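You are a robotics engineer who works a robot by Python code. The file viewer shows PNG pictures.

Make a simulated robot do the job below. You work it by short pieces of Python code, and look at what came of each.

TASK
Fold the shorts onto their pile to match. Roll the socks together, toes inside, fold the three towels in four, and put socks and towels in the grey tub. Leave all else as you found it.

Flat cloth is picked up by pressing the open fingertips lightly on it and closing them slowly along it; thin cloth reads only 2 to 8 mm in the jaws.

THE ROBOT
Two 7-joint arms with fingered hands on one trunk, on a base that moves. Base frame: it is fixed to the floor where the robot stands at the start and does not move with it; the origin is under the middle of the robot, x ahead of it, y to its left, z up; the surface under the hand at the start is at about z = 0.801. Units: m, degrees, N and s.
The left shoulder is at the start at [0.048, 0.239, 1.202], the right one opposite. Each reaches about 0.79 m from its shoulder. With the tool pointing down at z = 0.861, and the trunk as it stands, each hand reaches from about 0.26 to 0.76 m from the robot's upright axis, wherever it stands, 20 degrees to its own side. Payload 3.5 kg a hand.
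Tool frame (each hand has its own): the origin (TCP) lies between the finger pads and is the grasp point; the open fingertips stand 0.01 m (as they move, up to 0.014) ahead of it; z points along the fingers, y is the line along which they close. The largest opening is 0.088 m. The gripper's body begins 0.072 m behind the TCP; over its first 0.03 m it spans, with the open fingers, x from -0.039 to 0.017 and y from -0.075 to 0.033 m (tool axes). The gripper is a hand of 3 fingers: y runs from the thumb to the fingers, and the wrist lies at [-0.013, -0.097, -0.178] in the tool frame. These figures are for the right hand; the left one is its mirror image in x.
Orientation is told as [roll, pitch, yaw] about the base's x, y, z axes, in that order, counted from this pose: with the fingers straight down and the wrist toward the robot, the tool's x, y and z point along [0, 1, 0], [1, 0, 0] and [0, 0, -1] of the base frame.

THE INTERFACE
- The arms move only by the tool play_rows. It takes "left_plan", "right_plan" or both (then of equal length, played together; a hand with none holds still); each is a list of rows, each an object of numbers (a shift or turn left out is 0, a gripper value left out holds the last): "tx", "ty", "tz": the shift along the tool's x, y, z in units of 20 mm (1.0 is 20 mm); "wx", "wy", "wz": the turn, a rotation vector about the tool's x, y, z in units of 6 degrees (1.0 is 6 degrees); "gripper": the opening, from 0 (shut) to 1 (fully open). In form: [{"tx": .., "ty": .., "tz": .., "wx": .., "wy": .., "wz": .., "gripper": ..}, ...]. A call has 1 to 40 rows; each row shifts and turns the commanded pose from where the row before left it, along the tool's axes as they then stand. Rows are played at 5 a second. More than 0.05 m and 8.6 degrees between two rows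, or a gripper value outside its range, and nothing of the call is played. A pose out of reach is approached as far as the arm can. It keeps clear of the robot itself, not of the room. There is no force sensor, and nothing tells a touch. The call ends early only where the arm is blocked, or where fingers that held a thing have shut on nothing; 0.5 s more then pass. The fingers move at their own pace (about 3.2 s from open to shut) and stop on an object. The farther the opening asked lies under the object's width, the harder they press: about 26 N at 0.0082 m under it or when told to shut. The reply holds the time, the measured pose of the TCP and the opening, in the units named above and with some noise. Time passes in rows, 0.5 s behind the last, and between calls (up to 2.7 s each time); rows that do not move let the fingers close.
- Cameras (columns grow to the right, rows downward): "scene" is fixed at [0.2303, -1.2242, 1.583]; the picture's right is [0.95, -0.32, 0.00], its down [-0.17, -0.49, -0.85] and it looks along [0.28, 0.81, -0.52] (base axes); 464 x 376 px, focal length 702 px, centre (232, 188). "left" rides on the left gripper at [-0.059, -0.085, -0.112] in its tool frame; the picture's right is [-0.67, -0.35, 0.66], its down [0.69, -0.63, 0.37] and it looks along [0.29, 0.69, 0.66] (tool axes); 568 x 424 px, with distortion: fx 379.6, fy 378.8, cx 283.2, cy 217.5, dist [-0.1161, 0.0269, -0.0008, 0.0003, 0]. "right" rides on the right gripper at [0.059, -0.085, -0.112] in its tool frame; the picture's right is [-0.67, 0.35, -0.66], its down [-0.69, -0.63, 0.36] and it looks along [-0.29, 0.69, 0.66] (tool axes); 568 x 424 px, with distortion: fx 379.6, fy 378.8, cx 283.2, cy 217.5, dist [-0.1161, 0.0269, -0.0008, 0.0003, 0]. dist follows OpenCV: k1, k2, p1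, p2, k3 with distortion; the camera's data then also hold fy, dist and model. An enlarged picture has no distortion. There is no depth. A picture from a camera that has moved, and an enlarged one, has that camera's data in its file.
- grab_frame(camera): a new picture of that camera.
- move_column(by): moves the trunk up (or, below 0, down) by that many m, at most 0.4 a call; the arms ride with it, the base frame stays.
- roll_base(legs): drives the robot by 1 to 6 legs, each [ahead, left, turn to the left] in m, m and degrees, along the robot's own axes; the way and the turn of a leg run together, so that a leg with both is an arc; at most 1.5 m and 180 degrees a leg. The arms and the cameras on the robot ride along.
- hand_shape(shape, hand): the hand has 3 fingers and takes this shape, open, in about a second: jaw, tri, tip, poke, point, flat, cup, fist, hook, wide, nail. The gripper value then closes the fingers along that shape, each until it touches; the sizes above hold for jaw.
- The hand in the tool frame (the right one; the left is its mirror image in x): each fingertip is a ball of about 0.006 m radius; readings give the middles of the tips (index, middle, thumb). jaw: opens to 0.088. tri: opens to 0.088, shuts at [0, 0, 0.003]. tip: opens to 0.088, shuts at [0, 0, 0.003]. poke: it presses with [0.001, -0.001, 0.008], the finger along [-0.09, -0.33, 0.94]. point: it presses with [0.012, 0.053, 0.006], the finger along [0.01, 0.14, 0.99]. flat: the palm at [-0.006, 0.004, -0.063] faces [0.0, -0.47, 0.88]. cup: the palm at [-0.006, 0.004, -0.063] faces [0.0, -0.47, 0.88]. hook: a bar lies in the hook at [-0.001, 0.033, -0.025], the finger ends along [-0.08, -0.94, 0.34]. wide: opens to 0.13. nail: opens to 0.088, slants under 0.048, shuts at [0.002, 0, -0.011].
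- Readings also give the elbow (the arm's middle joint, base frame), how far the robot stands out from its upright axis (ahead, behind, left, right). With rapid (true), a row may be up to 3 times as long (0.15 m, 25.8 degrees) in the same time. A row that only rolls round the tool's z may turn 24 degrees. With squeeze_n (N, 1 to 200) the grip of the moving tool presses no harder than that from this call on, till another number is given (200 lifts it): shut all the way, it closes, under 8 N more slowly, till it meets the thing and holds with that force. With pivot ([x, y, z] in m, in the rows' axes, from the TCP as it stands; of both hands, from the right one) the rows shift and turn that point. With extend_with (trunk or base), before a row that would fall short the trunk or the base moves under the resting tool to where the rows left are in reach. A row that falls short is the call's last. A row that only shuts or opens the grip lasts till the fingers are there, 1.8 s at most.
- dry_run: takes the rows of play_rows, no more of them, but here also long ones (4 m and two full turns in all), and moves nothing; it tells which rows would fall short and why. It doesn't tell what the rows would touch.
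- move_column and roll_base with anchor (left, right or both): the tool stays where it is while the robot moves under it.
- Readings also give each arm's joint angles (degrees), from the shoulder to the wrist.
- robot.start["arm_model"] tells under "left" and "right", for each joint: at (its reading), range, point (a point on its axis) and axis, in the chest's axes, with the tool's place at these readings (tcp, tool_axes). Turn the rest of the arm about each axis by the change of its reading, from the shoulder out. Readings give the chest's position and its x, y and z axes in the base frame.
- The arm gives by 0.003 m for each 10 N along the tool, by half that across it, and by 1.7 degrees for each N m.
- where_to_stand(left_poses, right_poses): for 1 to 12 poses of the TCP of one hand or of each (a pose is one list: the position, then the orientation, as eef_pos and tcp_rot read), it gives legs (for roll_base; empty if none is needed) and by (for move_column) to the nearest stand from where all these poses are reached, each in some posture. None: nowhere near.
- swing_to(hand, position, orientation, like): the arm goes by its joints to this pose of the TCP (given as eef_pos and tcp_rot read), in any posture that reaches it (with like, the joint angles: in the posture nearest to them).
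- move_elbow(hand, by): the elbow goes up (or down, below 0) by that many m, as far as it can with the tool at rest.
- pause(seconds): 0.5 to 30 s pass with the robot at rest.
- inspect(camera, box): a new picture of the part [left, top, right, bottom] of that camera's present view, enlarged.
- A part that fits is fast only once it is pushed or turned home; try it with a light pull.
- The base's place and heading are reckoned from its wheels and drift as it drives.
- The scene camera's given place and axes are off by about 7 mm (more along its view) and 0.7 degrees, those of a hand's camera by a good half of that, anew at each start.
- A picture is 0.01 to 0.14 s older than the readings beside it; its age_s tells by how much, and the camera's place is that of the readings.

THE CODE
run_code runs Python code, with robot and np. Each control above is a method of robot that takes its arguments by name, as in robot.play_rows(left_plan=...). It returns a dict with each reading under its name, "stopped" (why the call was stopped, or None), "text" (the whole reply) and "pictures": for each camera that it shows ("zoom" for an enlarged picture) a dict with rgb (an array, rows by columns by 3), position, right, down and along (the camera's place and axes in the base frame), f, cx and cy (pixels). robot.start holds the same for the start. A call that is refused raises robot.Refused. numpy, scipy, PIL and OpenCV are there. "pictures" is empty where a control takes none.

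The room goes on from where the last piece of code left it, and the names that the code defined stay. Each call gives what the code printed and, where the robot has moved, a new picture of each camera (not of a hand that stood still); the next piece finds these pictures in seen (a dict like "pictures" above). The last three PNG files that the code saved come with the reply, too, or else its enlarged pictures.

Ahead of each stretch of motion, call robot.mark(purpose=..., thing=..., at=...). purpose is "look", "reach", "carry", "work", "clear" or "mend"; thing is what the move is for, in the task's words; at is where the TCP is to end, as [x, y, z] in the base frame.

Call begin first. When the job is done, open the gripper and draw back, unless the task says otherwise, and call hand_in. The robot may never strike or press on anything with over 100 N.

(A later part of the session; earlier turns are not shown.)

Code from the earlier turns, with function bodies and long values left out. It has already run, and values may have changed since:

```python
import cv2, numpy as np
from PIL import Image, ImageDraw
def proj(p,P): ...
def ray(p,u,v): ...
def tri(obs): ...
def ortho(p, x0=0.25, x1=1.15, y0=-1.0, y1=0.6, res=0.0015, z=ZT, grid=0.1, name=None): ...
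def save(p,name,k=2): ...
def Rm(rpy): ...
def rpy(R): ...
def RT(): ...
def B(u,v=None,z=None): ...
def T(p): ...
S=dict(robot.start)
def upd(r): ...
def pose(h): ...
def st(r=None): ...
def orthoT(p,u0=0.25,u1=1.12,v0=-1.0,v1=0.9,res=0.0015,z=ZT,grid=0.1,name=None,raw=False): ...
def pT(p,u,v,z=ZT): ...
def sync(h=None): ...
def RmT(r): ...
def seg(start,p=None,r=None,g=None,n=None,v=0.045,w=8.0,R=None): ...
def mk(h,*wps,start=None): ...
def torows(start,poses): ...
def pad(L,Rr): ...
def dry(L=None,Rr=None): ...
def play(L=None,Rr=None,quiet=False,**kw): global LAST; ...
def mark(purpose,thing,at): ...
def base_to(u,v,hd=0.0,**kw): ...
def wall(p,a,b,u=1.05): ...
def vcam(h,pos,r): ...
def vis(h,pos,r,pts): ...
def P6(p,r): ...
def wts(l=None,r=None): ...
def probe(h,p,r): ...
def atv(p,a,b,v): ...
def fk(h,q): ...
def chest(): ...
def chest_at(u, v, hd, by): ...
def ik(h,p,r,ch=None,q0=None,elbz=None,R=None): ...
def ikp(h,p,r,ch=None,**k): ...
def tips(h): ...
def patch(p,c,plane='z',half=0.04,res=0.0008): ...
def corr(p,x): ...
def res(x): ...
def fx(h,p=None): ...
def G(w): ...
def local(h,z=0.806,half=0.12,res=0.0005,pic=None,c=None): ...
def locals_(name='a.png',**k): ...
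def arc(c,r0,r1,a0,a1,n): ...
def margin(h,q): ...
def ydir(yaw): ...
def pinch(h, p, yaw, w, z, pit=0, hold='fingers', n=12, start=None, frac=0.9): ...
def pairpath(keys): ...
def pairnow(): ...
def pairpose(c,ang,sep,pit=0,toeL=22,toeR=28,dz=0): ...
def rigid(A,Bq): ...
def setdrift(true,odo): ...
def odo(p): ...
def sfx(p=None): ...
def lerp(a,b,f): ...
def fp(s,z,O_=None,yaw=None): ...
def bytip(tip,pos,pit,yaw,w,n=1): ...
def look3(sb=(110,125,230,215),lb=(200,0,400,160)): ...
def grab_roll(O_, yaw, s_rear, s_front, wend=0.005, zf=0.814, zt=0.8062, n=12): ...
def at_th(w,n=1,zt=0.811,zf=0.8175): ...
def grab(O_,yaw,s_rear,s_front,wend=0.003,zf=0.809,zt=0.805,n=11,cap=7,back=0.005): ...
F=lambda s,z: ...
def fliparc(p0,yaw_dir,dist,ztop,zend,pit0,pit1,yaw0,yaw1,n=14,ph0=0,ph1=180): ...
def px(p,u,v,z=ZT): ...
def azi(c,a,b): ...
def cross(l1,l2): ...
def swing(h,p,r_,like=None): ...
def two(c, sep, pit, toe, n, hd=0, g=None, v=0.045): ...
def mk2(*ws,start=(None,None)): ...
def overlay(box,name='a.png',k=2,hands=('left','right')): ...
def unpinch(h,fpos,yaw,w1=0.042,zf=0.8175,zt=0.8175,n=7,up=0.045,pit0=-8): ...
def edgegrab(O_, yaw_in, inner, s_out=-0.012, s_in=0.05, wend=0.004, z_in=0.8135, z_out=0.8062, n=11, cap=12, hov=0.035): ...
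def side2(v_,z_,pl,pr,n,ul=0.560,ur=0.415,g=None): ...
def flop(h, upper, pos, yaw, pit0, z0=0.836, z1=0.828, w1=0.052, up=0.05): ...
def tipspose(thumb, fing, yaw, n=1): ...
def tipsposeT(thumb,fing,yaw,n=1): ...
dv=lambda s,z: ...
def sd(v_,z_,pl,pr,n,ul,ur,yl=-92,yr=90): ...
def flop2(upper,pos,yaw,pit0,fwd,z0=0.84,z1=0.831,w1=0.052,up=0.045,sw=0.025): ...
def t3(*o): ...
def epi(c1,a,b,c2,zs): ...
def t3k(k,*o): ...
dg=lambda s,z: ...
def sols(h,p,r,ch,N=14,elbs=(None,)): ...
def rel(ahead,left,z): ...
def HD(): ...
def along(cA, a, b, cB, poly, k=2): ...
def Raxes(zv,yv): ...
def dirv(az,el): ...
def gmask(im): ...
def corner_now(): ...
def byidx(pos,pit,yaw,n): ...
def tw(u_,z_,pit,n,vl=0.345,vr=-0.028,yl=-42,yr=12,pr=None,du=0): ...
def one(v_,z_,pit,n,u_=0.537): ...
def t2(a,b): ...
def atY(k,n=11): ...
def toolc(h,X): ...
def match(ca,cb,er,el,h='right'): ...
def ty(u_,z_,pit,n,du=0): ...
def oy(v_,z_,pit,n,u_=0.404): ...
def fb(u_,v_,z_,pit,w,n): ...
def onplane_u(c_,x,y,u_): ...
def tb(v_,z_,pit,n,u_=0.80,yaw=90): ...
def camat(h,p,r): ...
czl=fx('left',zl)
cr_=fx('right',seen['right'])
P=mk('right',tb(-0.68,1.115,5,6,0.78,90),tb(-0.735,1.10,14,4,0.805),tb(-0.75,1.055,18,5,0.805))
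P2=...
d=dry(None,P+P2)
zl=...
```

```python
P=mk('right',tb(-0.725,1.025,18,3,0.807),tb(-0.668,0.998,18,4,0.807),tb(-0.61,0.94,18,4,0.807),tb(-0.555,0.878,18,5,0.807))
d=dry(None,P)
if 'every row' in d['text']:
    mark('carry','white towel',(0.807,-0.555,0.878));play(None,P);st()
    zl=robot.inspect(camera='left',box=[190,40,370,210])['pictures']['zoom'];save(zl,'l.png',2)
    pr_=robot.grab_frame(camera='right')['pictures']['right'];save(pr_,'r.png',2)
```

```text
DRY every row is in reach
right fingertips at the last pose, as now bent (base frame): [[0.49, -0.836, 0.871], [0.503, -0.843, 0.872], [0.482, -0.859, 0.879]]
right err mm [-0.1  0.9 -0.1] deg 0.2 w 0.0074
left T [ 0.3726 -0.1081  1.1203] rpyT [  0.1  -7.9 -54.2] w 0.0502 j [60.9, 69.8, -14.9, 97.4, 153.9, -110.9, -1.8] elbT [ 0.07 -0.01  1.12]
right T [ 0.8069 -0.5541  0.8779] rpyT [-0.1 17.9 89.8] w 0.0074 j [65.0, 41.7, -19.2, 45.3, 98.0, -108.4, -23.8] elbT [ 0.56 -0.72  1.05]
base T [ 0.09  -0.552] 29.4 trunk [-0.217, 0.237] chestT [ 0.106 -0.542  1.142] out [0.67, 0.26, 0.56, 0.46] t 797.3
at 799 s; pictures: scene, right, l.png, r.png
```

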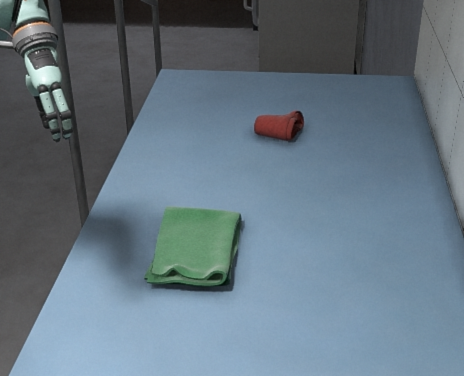

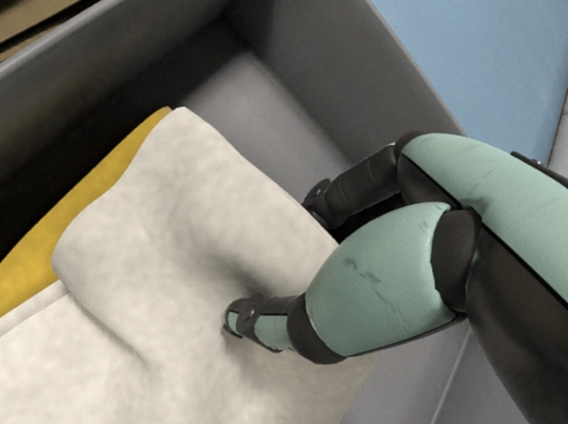

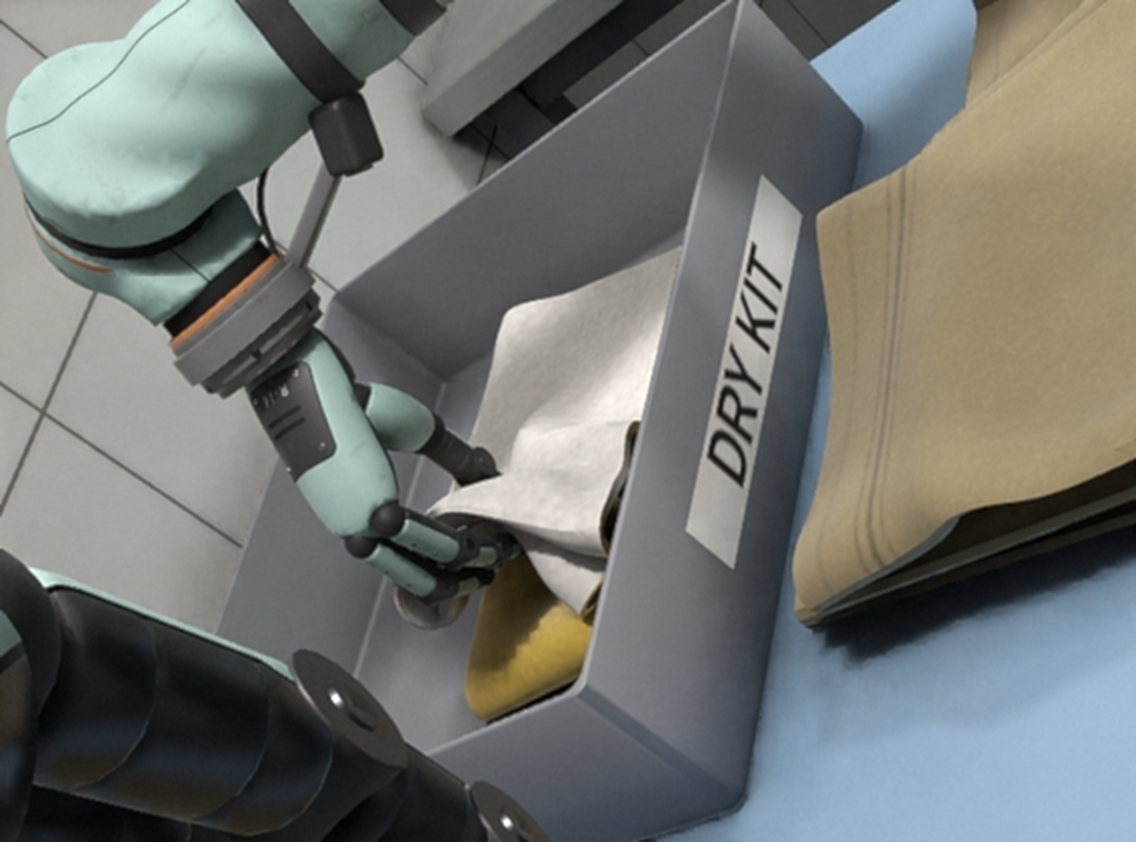

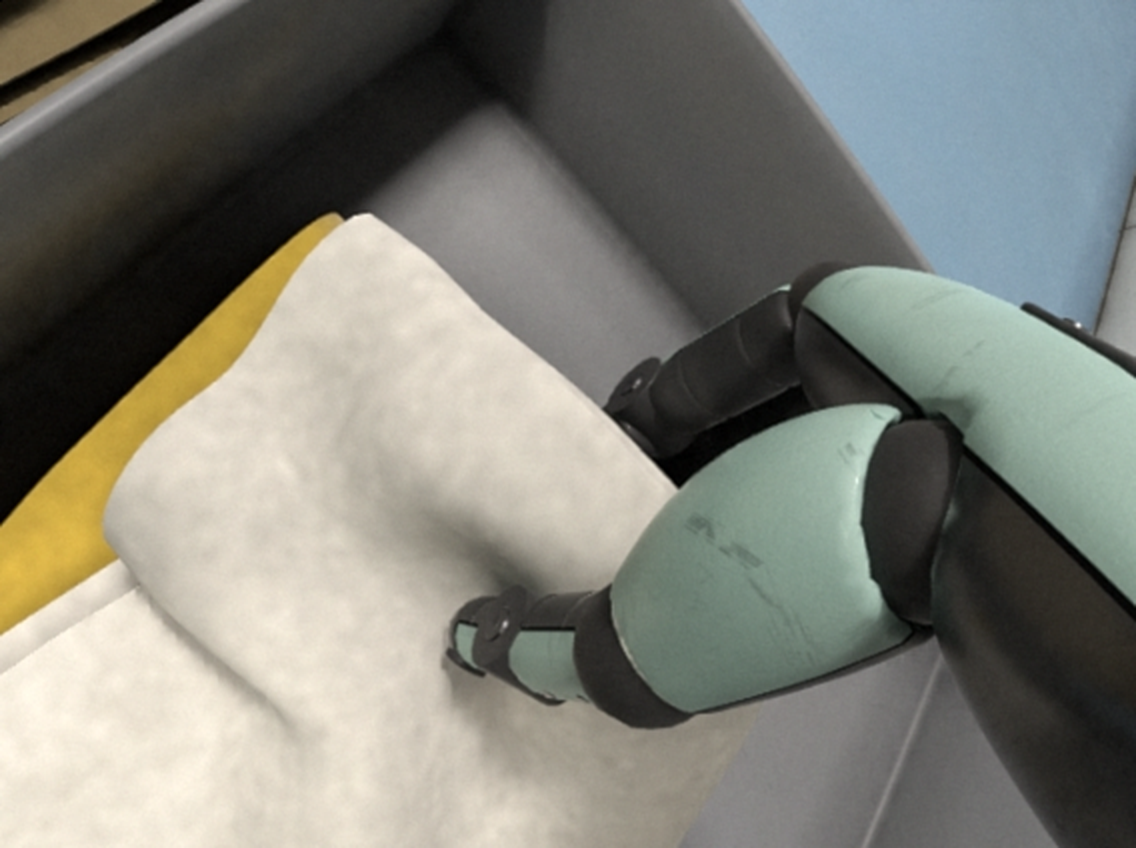

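```python
pos=(0.807,-0.545)
FR=[bytip('thumb',(0.807,-0.542,0.884),18,90,0.008,3),bytip('thumb',(0.807,-0.546,0.862),18,90,0.008,3),
    bytip('thumb',(0.807,-0.546,0.861),14,90,0.022,2),bytip('thumb',(0.807,-0.545,0.860),9,90,0.040,3),bytip('thumb',(0.807,-0.54,0.860),5,90,0.056,3),bytip('thumb',(0.807,-0.536,0.863),2,90,0.056,2),bytip('thumb',(0.807,-0.536,0.93),0,90,0.056,3)]
FR[0]['g']=G(0.004);FR[1]['g']=G(0.004)
P=mk('right',*FR,dict(p=(0.785,-0.58,1.01),r=(0,8,75),n=3),dict(p=(0.765,-0.65,1.06),r=(0,14,52),n=4))
d=dry(None,P)
if 'every row' in d['text']:
    mark('clear','white towel',(0.765,-0.65,1.06));play(None,P);st()
    zl=robot.inspect(camera='left',box=[190,40,370,210])['pictures']['zoom'];save(zl,'l.png',2)
    pr_=robot.grab_frame(camera='right')['pictures']['right'];save(pr_,'r.png',2)
    Image.fromarray(orthoT(fx('right',pr_),0.68,1.04,-0.84,-0.40,res=0.0005,z=0.845,grid=0.05)).save('b.png')
```

```text
DRY every row is in reach
right fingertips at the last pose, as now bent (base frame): [[0.419, -0.906, 1.053], [0.425, -0.92, 1.054], [0.398, -0.921, 1.06]]
right err mm [0.  0.3 0.3] deg 0.3 w 0.058
left T [ 0.3726 -0.1081  1.1202] rpyT [  0.1  -7.9 -54.2] w 0.0502 j [60.9, 69.8, -15.0, 97.3, 153.9, -110.9, -1.8] elbT [ 0.07 -0.01  1.12]
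right T [ 0.765  -0.6497  1.0603] rpyT [ 0.2 14.1 51.9] w 0.058 j [60.0, 72.2, -18.0, 80.6, 120.4, -117.9, 33.4] elbT [ 0.54 -0.86  1.12]
base T [ 0.09  -0.552] 29.4 trunk [-0.217, 0.237] chestT [ 0.106 -0.543  1.142] out [0.6, 0.26, 0.56, 0.56] t 805.1
at 805 s; pictures: scene, right, l.png, r.png, b.png
```

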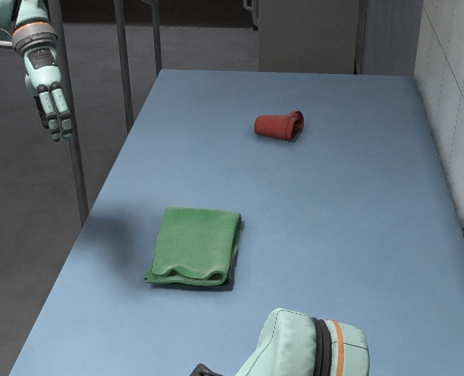

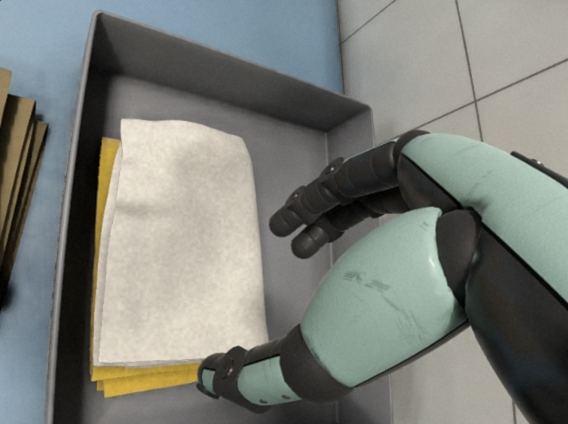

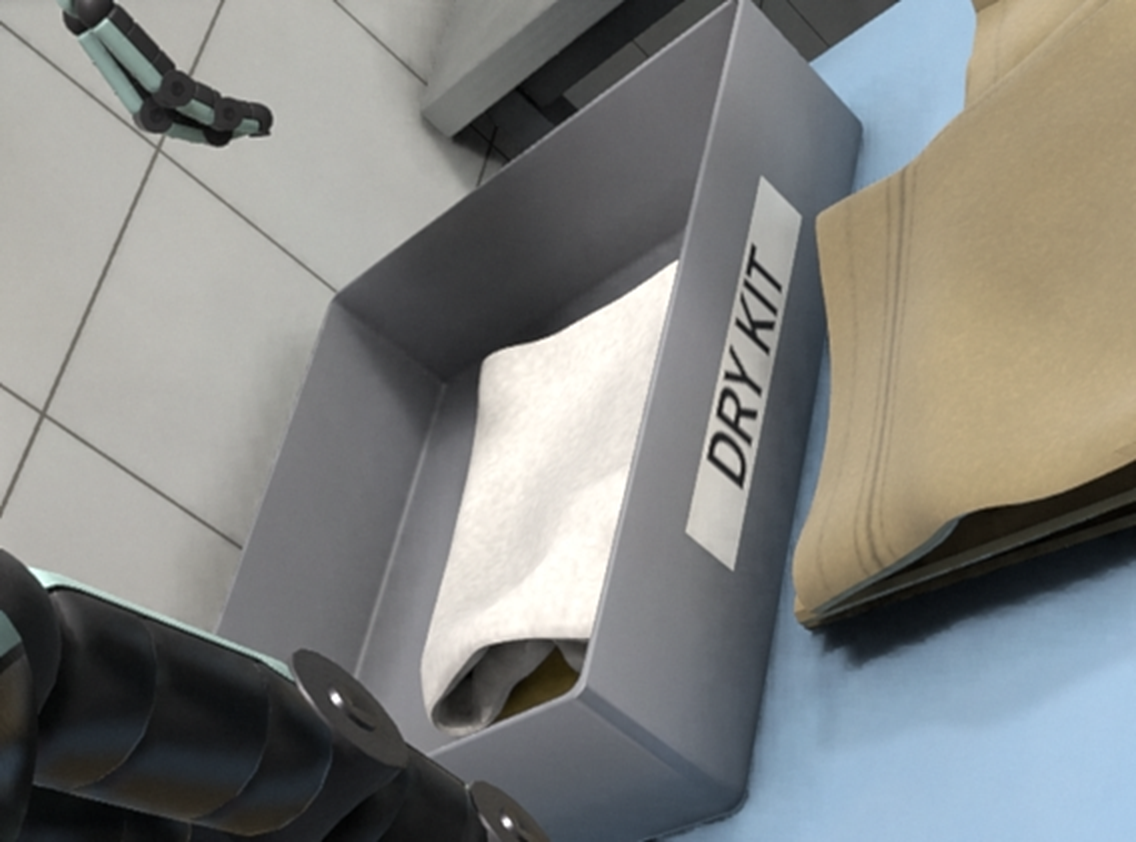

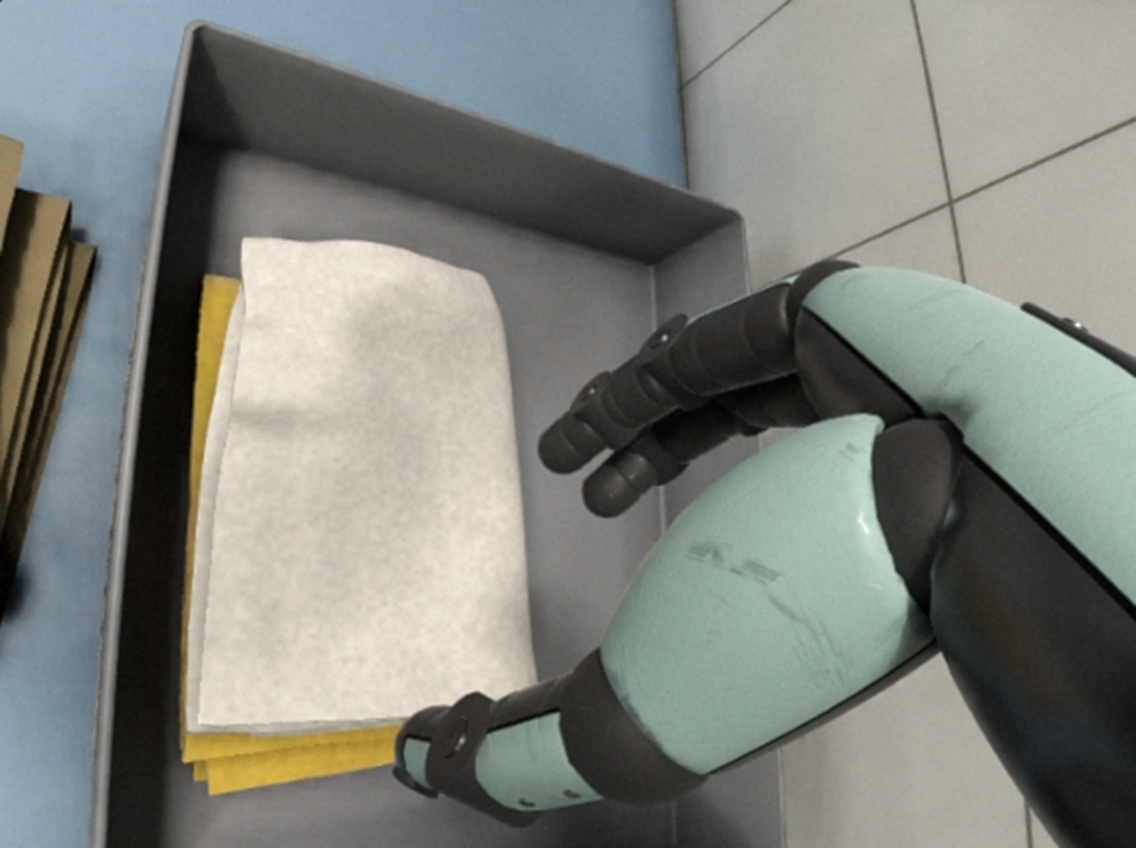

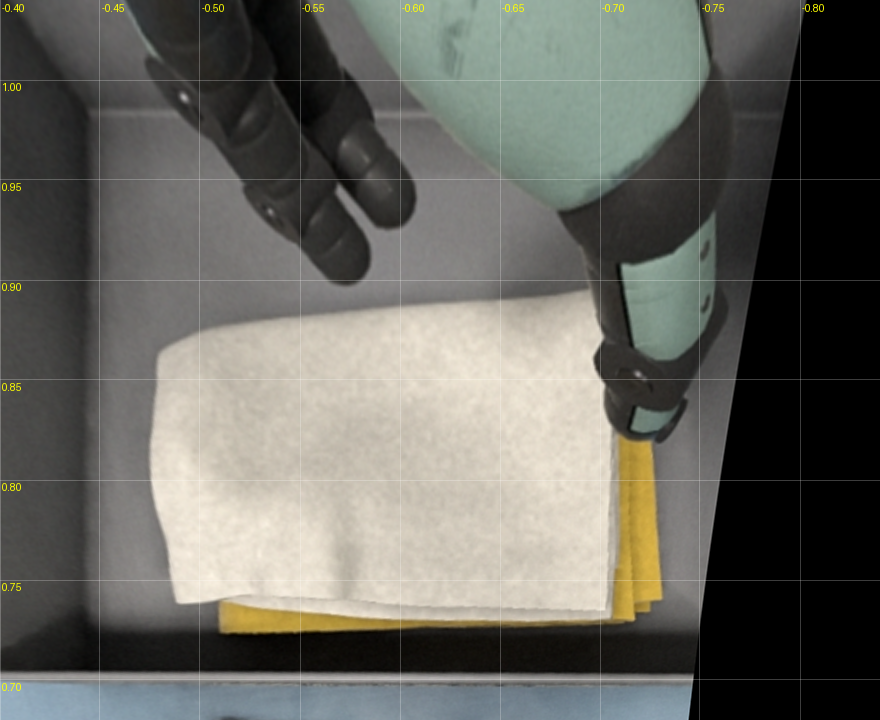

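```python
zl=robot.inspect(camera='left',box=[240,150,320,215])['pictures']['zoom'];save(zl,'l.png',2)
zr=robot.inspect(camera='right',box=[80,90,280,240])['pictures']['zoom'];save(zr,'r.png',2)
```

```text
at 805 s; pictures: l.png, r.png
```

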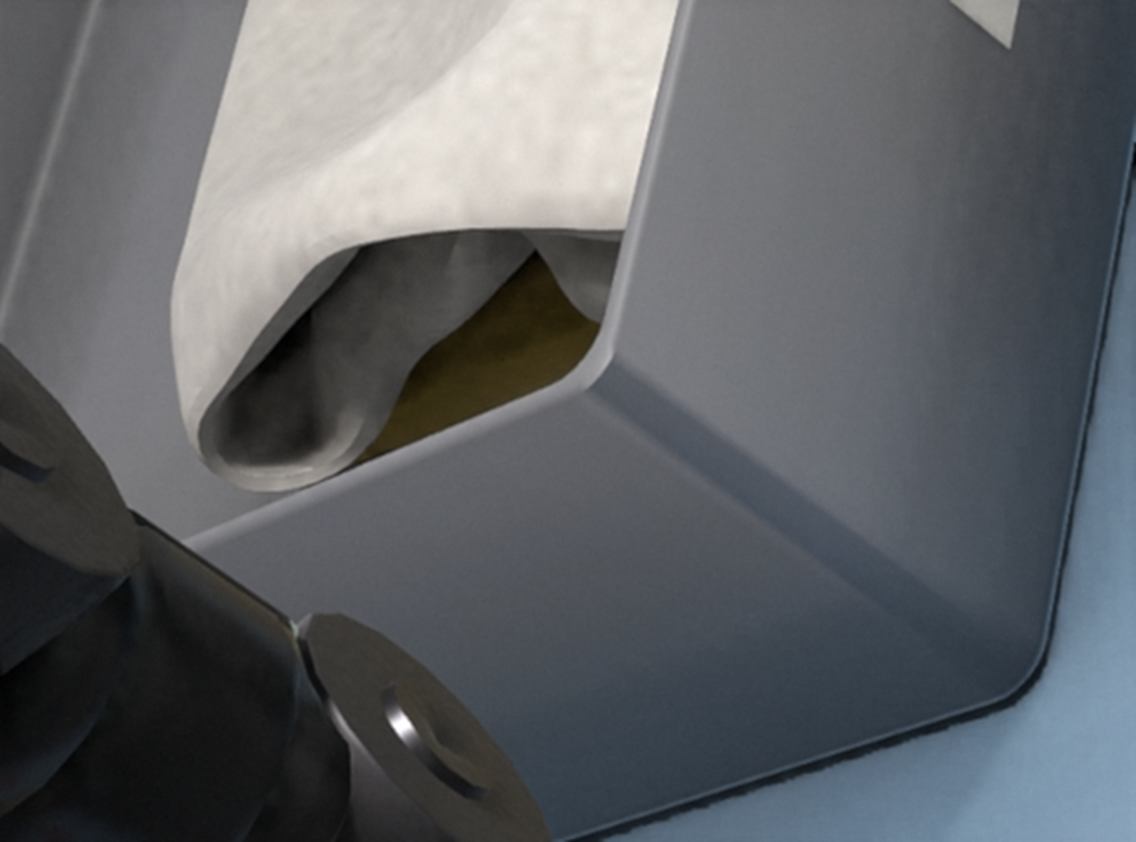

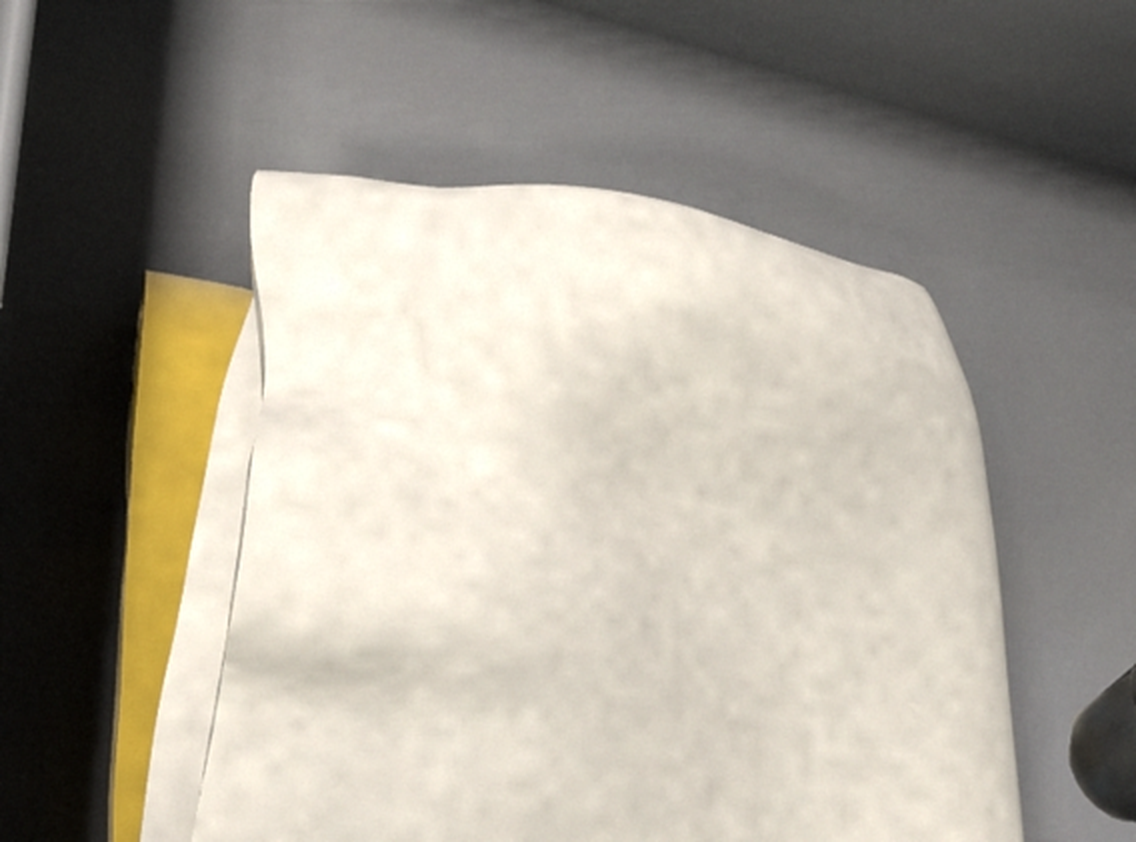

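```python
czr=fx('right',zr);czl=fx('left',zl)
match(czr,czl,[(440,187),(510,184),(580,187),(670,203),(750,230),(840,262),(925,288)],[(230,480),(200,440),(215,400),(260,335),(330,258),(370,241),(420,232),(520,229),(620,231)])
print([onplane_u(czl,535/2,245/2,u_) for u_ in(0.79,0.81,0.83)])
print([onplane_u(czl,590/2,318/2,u_) for u_ in(0.77,0.79)])
print([onplane_u(czl,280/2,490/2,u_) for u_ in(0.85,0.865)])
```

```text
(440, 187) [549. 230.] 2.1 [ 0.7665 -0.4893  0.8568] [0.0972 0.1729 0.1667]
(510, 184) [477. 230.] 0.3 [ 0.7764 -0.489   0.8629] [0.0897 0.1776 0.1592]
(580, 187) [409. 234.] 0.6 [ 0.7868 -0.489   0.8679] [0.0815 0.1825 0.1528]
(670, 203) [333. 257.] 0.4 [ 0.8021 -0.489   0.8703] [0.0695 0.1911 0.1481]
(750, 230) [285. 308.] 0.3 [ 0.8186 -0.4881  0.8659] [0.057  0.2028 0.1497]
(840, 262) [231. 377.] 0.2 [ 0.8396 -0.4864  0.859 ] [0.0416 0.2183 0.1529]
(925, 288) [200. 440.] 14.3 [ 0.8596 -0.4849  0.851 ] [0.0267 0.2334 0.1573]
[array([ 0.79 , -0.505,  0.842]), array([ 0.81 , -0.522,  0.828]), array([ 0.83 , -0.539,  0.813])]
[array([ 0.77 , -0.483,  0.843]), array([ 0.79 , -0.499,  0.828])]
[array([ 0.85 , -0.48 ,  0.838]), array([ 0.865, -0.491,  0.828])]
at 805 s; pictures: none, as the robot has not moved
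```

```python
mark('reach','green towel',(0.565,0.135,0.875))
r=base_to(0.07,-0.12,30);st()
EG=edgegrab((0.565,0.152),-90,'thumb',s_out=-0.016,s_in=0.054,z_in=0.821,hov=0.06,wend=0.016)
P=mk('right',dict(p=(0.63,-0.02,0.99),r=(0,13,75),n=6),{**EG[0],'n':6})
d=dry(None,P+mk('right',*EG[1:],start=P[-1]))
if 'every row' in d['text']:
    play(None,P);st()
    pr_=robot.grab_frame(camera='right')['pictures']['right']
    pl_=robot.grab_frame(camera='left')['pictures']['left'];save(pl_,'l.png',2)
    Image.fromarray(np.hstack([local('right',z=0.81,half=0.12,pic=pr_),local('right',z=0.825,half=0.12,pic=pr_)])).resize((1400,700)).save('c.png')
    c=overlay([120,160,280,300],'a.png',2.2)
```

```text
left T [0.34   0.3231 1.12  ] rpyT [  0.1  -7.9 -53.1] w 0.0502 j [60.9, 69.8, -14.9, 97.4, 153.9, -110.9, -1.8] elbT [0.04 0.42 1.12]
right T [ 0.7422 -0.2115  1.06  ] rpyT [ 0.2 14.1 53.1] w 0.058 j [60.0, 72.1, -18.0, 80.6, 120.5, -117.9, 33.2] elbT [ 0.52 -0.42  1.12]
base T [ 0.066 -0.124] 30.4 trunk [-0.217, 0.237] chestT [ 0.081 -0.116  1.142] out [0.6, 0.26, 0.56, 0.56] t 808.1
DRY every row is in reach
right fingertips at the last pose, as now bent (base frame): [[0.569, -0.108, 0.806], [0.581, -0.114, 0.806], [0.544, -0.171, 0.821]]
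right err mm [-0.6  0.1 -0. ] deg 0.3 w 0.0599
left T [0.3398 0.3233 1.1202] rpyT [  0.1  -7.9 -53.1] w 0.0502 j [61.0, 69.9, -14.9, 97.4, 154.0, -110.9, -1.7] elbT [0.04 0.42 1.12]
right T [0.5644 0.133  0.8765] rpyT [-0.1 12.3 89.9] w 0.0599 j [64.9, 22.7, -37.6, 77.3, 87.3, -99.7, 20.3] elbT [ 0.5  -0.19  1.  ]
base T [ 0.066 -0.124] 30.3 trunk [-0.217, 0.237] chestT [ 0.082 -0.116  1.142] out [0.61, 0.26, 0.56, 0.36] t 810.9
at 811 s; pictures: scene, right, left, l.png, c.png, a.png
```

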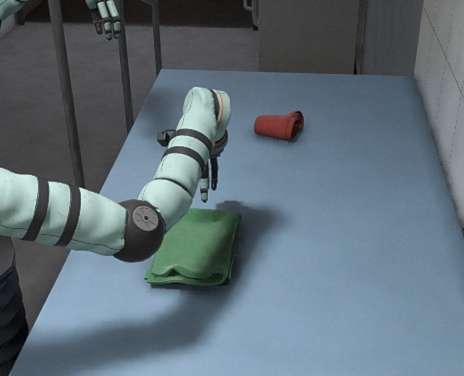

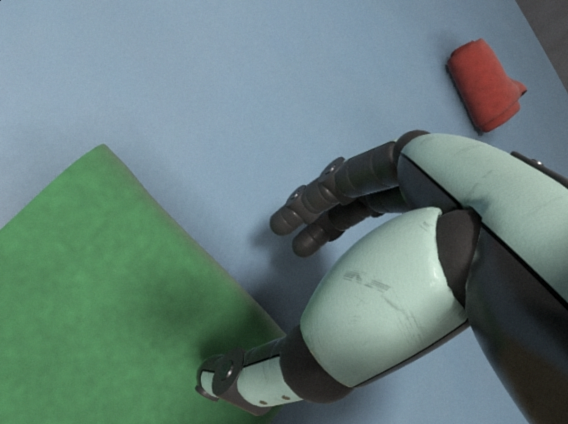

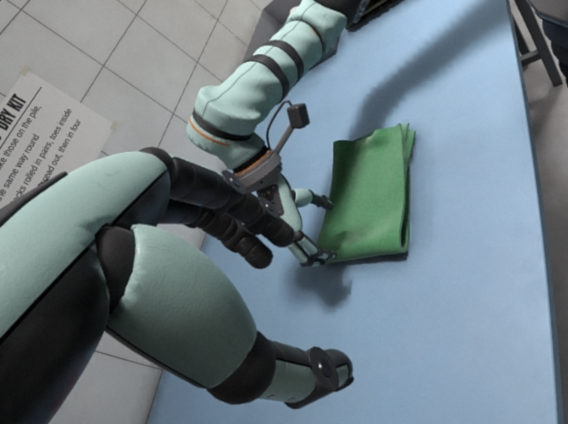

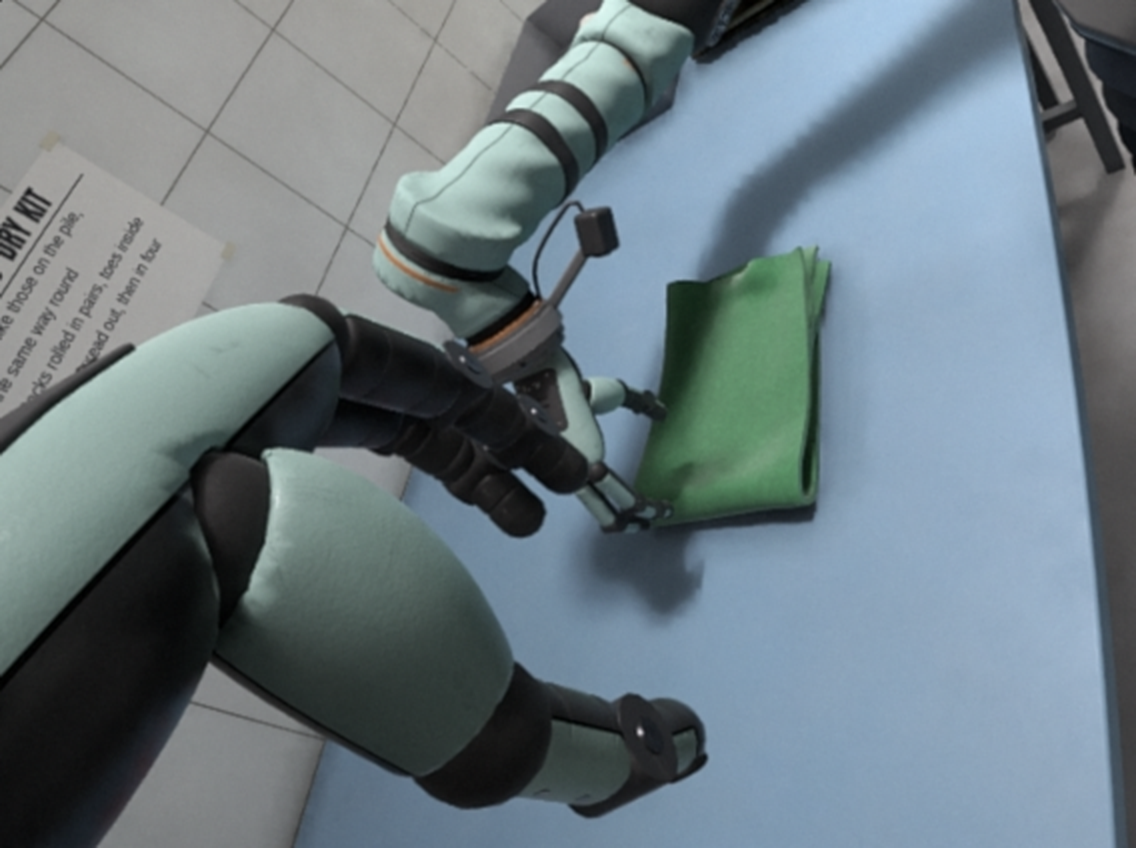

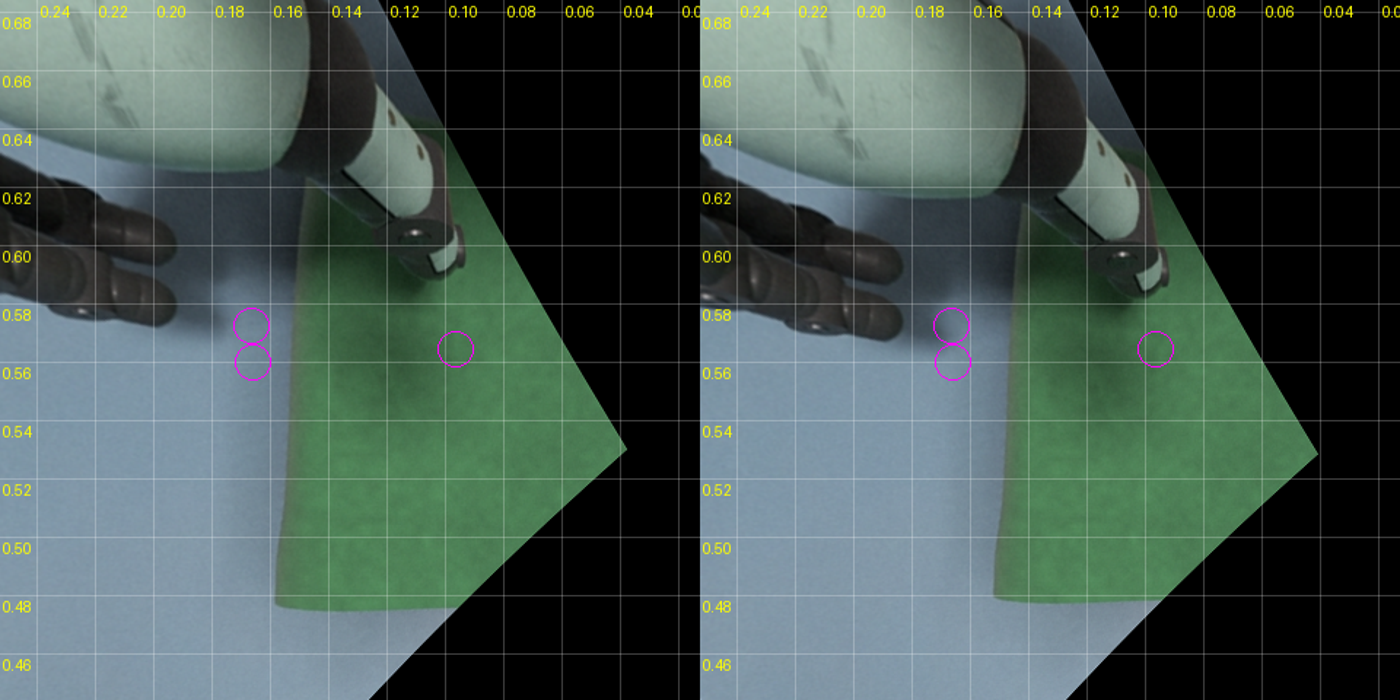

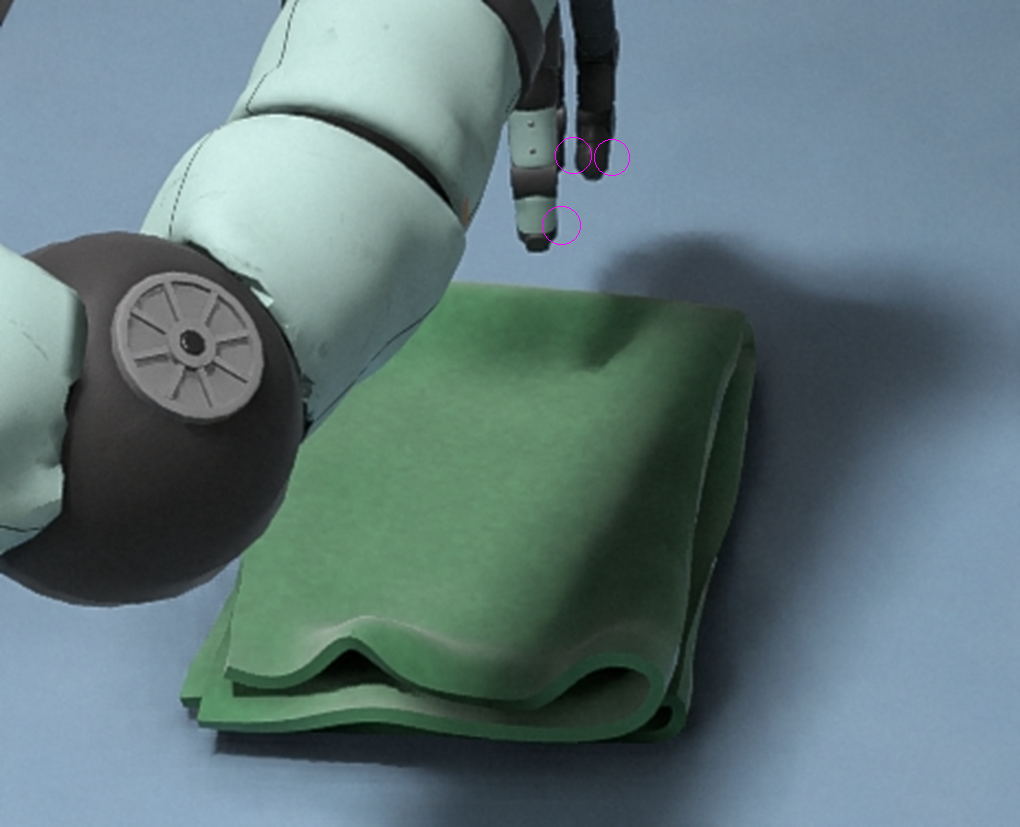

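```python
EG=edgegrab((0.555,0.149),-92,'thumb',s_out=-0.016,s_in=0.054,z_in=0.821,hov=0.055,wend=0.016)
EG[1]['n']=5
mark('reach','green towel',EG[1]['p'])
play(None,mk('right',*EG[1:-1],dict(g=G(0.008),n=2),dict(n=1)));print(S['right_grip_width'])
pe=EG[-2]['p'];print(pe)
mark('carry','green towel',(0.553,0.09,0.87))
play(None,mk('right',dict(p=(0.553,0.09,0.87),r=(0,10,88),n=4)));st()
zl=robot.inspect(camera='left',box=[270,110,450,290])['pictures']['zoom'];save(zl,'l.png',2)
c=overlay([120,160,280,300],'a.png',2.2)
```

```text
right err mm [-0.5  0.8  1.8] deg 0.2 w 0.0158
0.0158
[0.5537162  0.11223676 0.81653444]
right err mm [ 0.3 -0.1  0.7] deg 0.2 w 0.015
left T [0.3398 0.3229 1.1202] rpyT [  0.1  -7.9 -53.1] w 0.0502 j [61.0, 69.9, -14.9, 97.4, 154.0, -110.9, -1.8] elbT [0.04 0.42 1.12]
right T [0.5533 0.0899 0.8707] rpyT [ 0.  10.2 88.1] w 0.015 j [57.8, 30.0, -37.2, 91.1, 87.6, -99.0, 25.3] elbT [ 0.5  -0.25  0.98]
base T [ 0.066 -0.124] 30.3 trunk [-0.217, 0.237] chestT [ 0.081 -0.116  1.142] out [0.57, 0.26, 0.56, 0.4] t 816.2
at 816 s; pictures: scene, right, l.png, a.png
```

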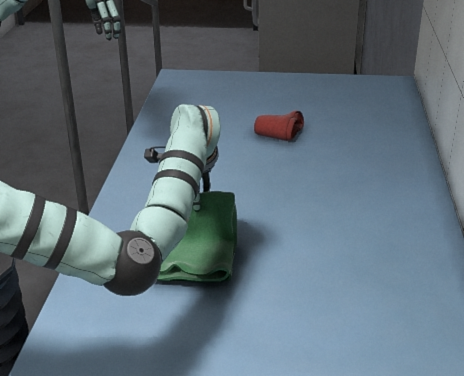

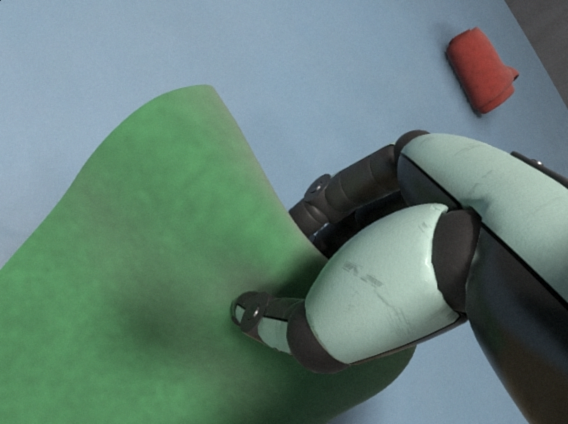

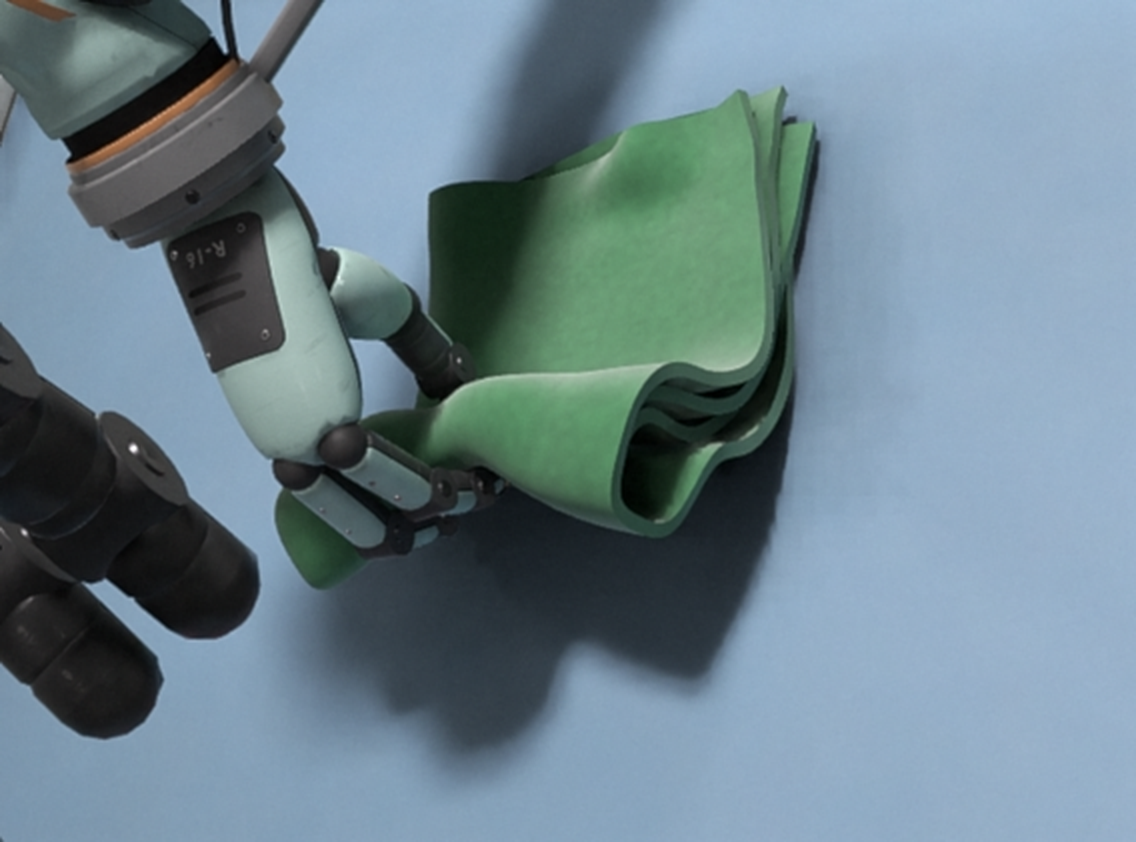

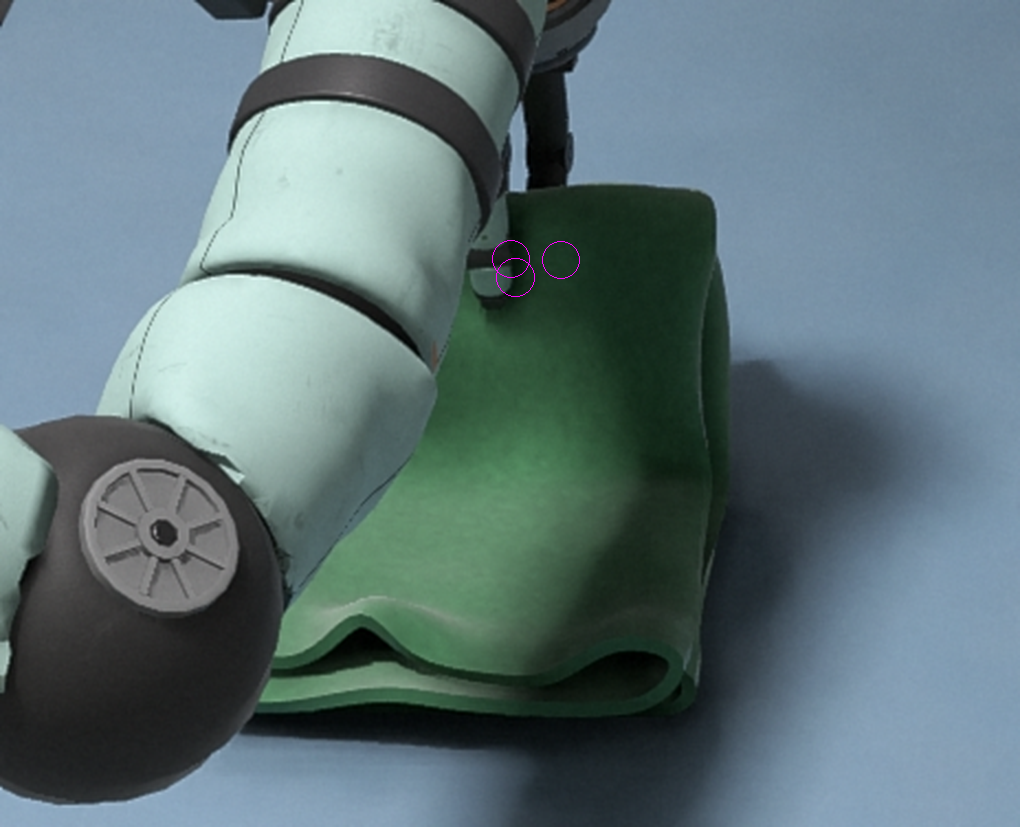

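```python
P=mk('right',dict(p=(0.555,0.05,0.95),r=(0,5,88),n=4),dict(p=(0.57,0.0,1.045),r=(0,0,88),n=4),dict(p=(0.64,-0.12,1.125),r=(0,-3,88),n=6))
d=dry(None,P)
if 'every row' in d['text']:
    mark('carry','green towel',(0.67,-0.56,1.125));play(None,P)
    r=base_to(0.10,-0.562,30);st()
    zl=robot.inspect(camera='left',box=[160,0,380,215])['pictures']['zoom'];save(zl,'l.png',2)
    czl=fx('left',zl)
```

```text
DRY every row is in reach
right fingertips at the last pose, as now bent (base frame): [[0.526, -0.371, 1.123], [0.541, -0.377, 1.123], [0.52, -0.393, 1.124]]
right err mm [-0.1 -0.8  0.3] deg 0.2 w 0.0148
left T [ 0.3775 -0.1194  1.1205] rpyT [  0.2  -7.9 -53.8] w 0.0502 j [60.9, 69.8, -14.9, 97.4, 153.9, -110.9, -1.8] elbT [ 0.08 -0.02  1.12]
right T [ 0.6727 -0.5656  1.1251] rpyT [-0.1 -2.9 87.5] w 0.0148 j [59.4, 68.1, -8.0, 97.3, 136.8, -114.1, 19.8] elbT [ 0.56 -0.85  1.11]
base T [ 0.099 -0.561] 29.8 trunk [-0.217, 0.237] chestT [ 0.114 -0.556  1.142] out [0.53, 0.26, 0.56, 0.56] t 822.9
at 824 s; pictures: scene, right, left, l.png
```

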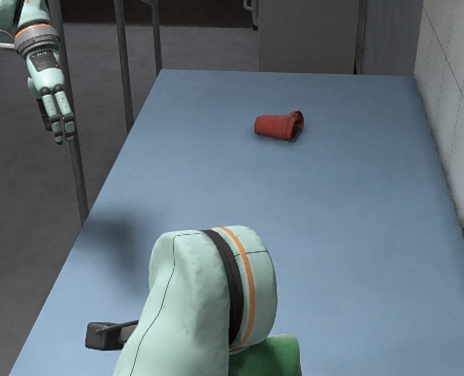

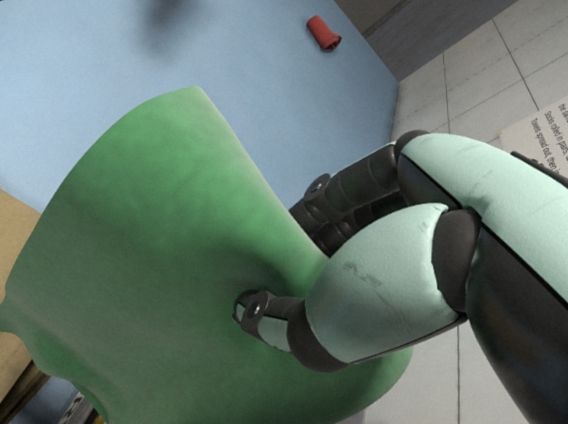

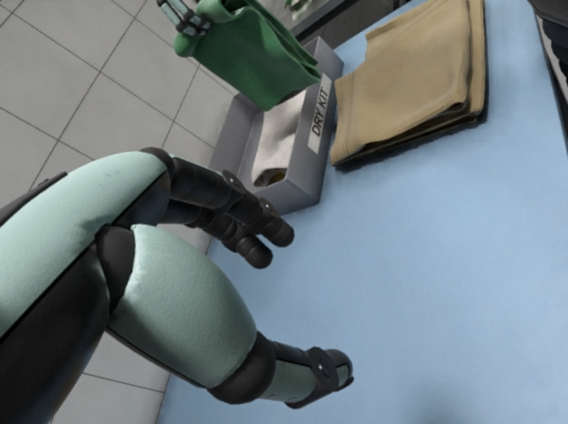

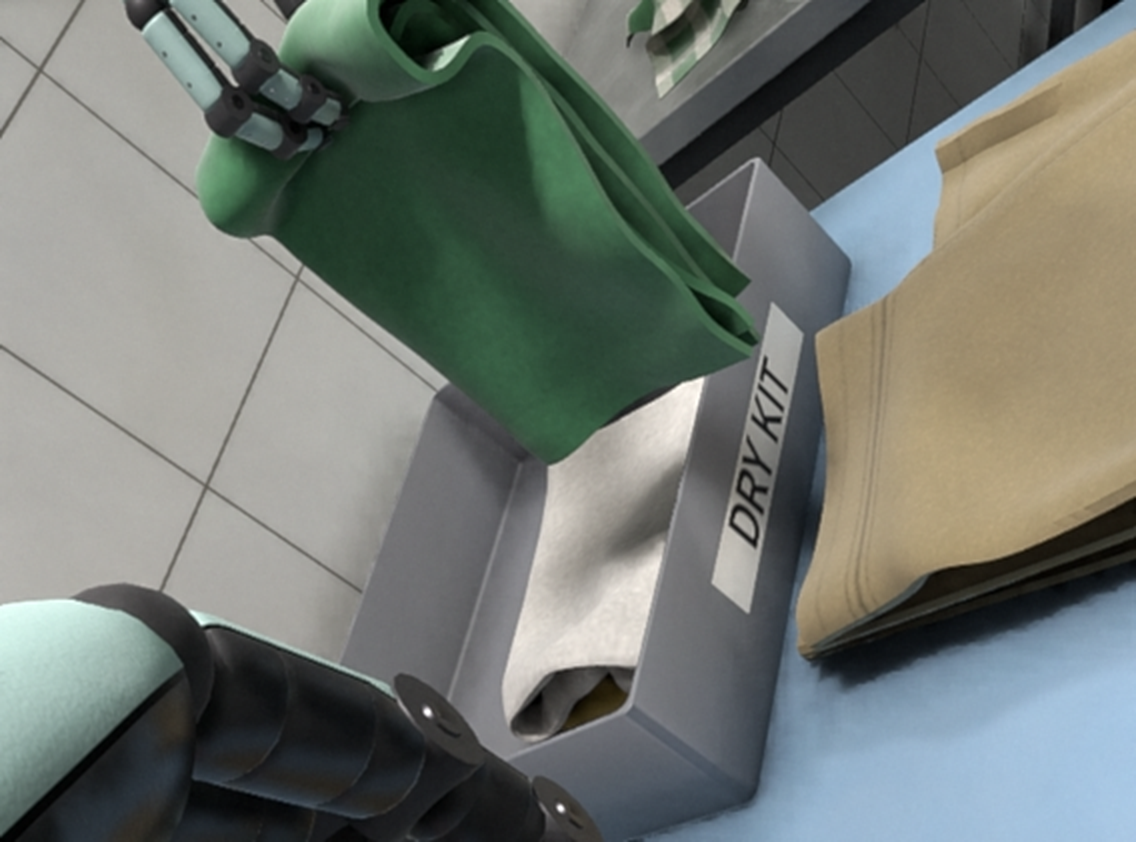

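```python
print('near-left rim',pT(czl,629/2,707/2,0.8905),'near-right',pT(czl,756/2,158/2,0.8905))
for p in[(750,355),(758,340),(750,281)]: print([onplane_u(czl,p[0]/2,p[1]/2,u_) for u_ in(0.595,0.605)])
print([onplane_u(czl,550/2,463/2,u_) for u_ in(0.735,0.75)])
P=mk('right',tb(-0.68,1.125,3,6,0.78,90),tb(-0.73,1.105,10,4,0.806),tb(-0.742,1.07,14,3,0.806))
P2=mk('right',tb(-0.725,1.042,15,3,0.807),tb(-0.675,1.012,16,4,0.807),tb(-0.615,0.955,18,4,0.807),tb(-0.558,0.898,18,5,0.807),start=P[-1])
d=dry(None,P+P2)
```

```text
near-left rim [ 0.7004 -0.4244  0.8905] near-right [ 0.7001 -0.8096  0.8905]
[array([ 0.595, -0.526,  0.951]), array([ 0.605, -0.54 ,  0.943])]
[array([ 0.595, -0.538,  0.949]), array([ 0.605, -0.552,  0.94 ])]
[array([ 0.595, -0.563,  0.959]), array([ 0.605, -0.578,  0.951])]
[array([ 0.735, -0.548,  0.945]), array([ 0.75 , -0.563,  0.936])]
DRY every row is in reach
right fingertips at the last pose, as now bent (base frame): [[0.488, -0.838, 0.892], [0.501, -0.844, 0.892], [0.484, -0.858, 0.901]]
at 825 s; pictures: scene
```

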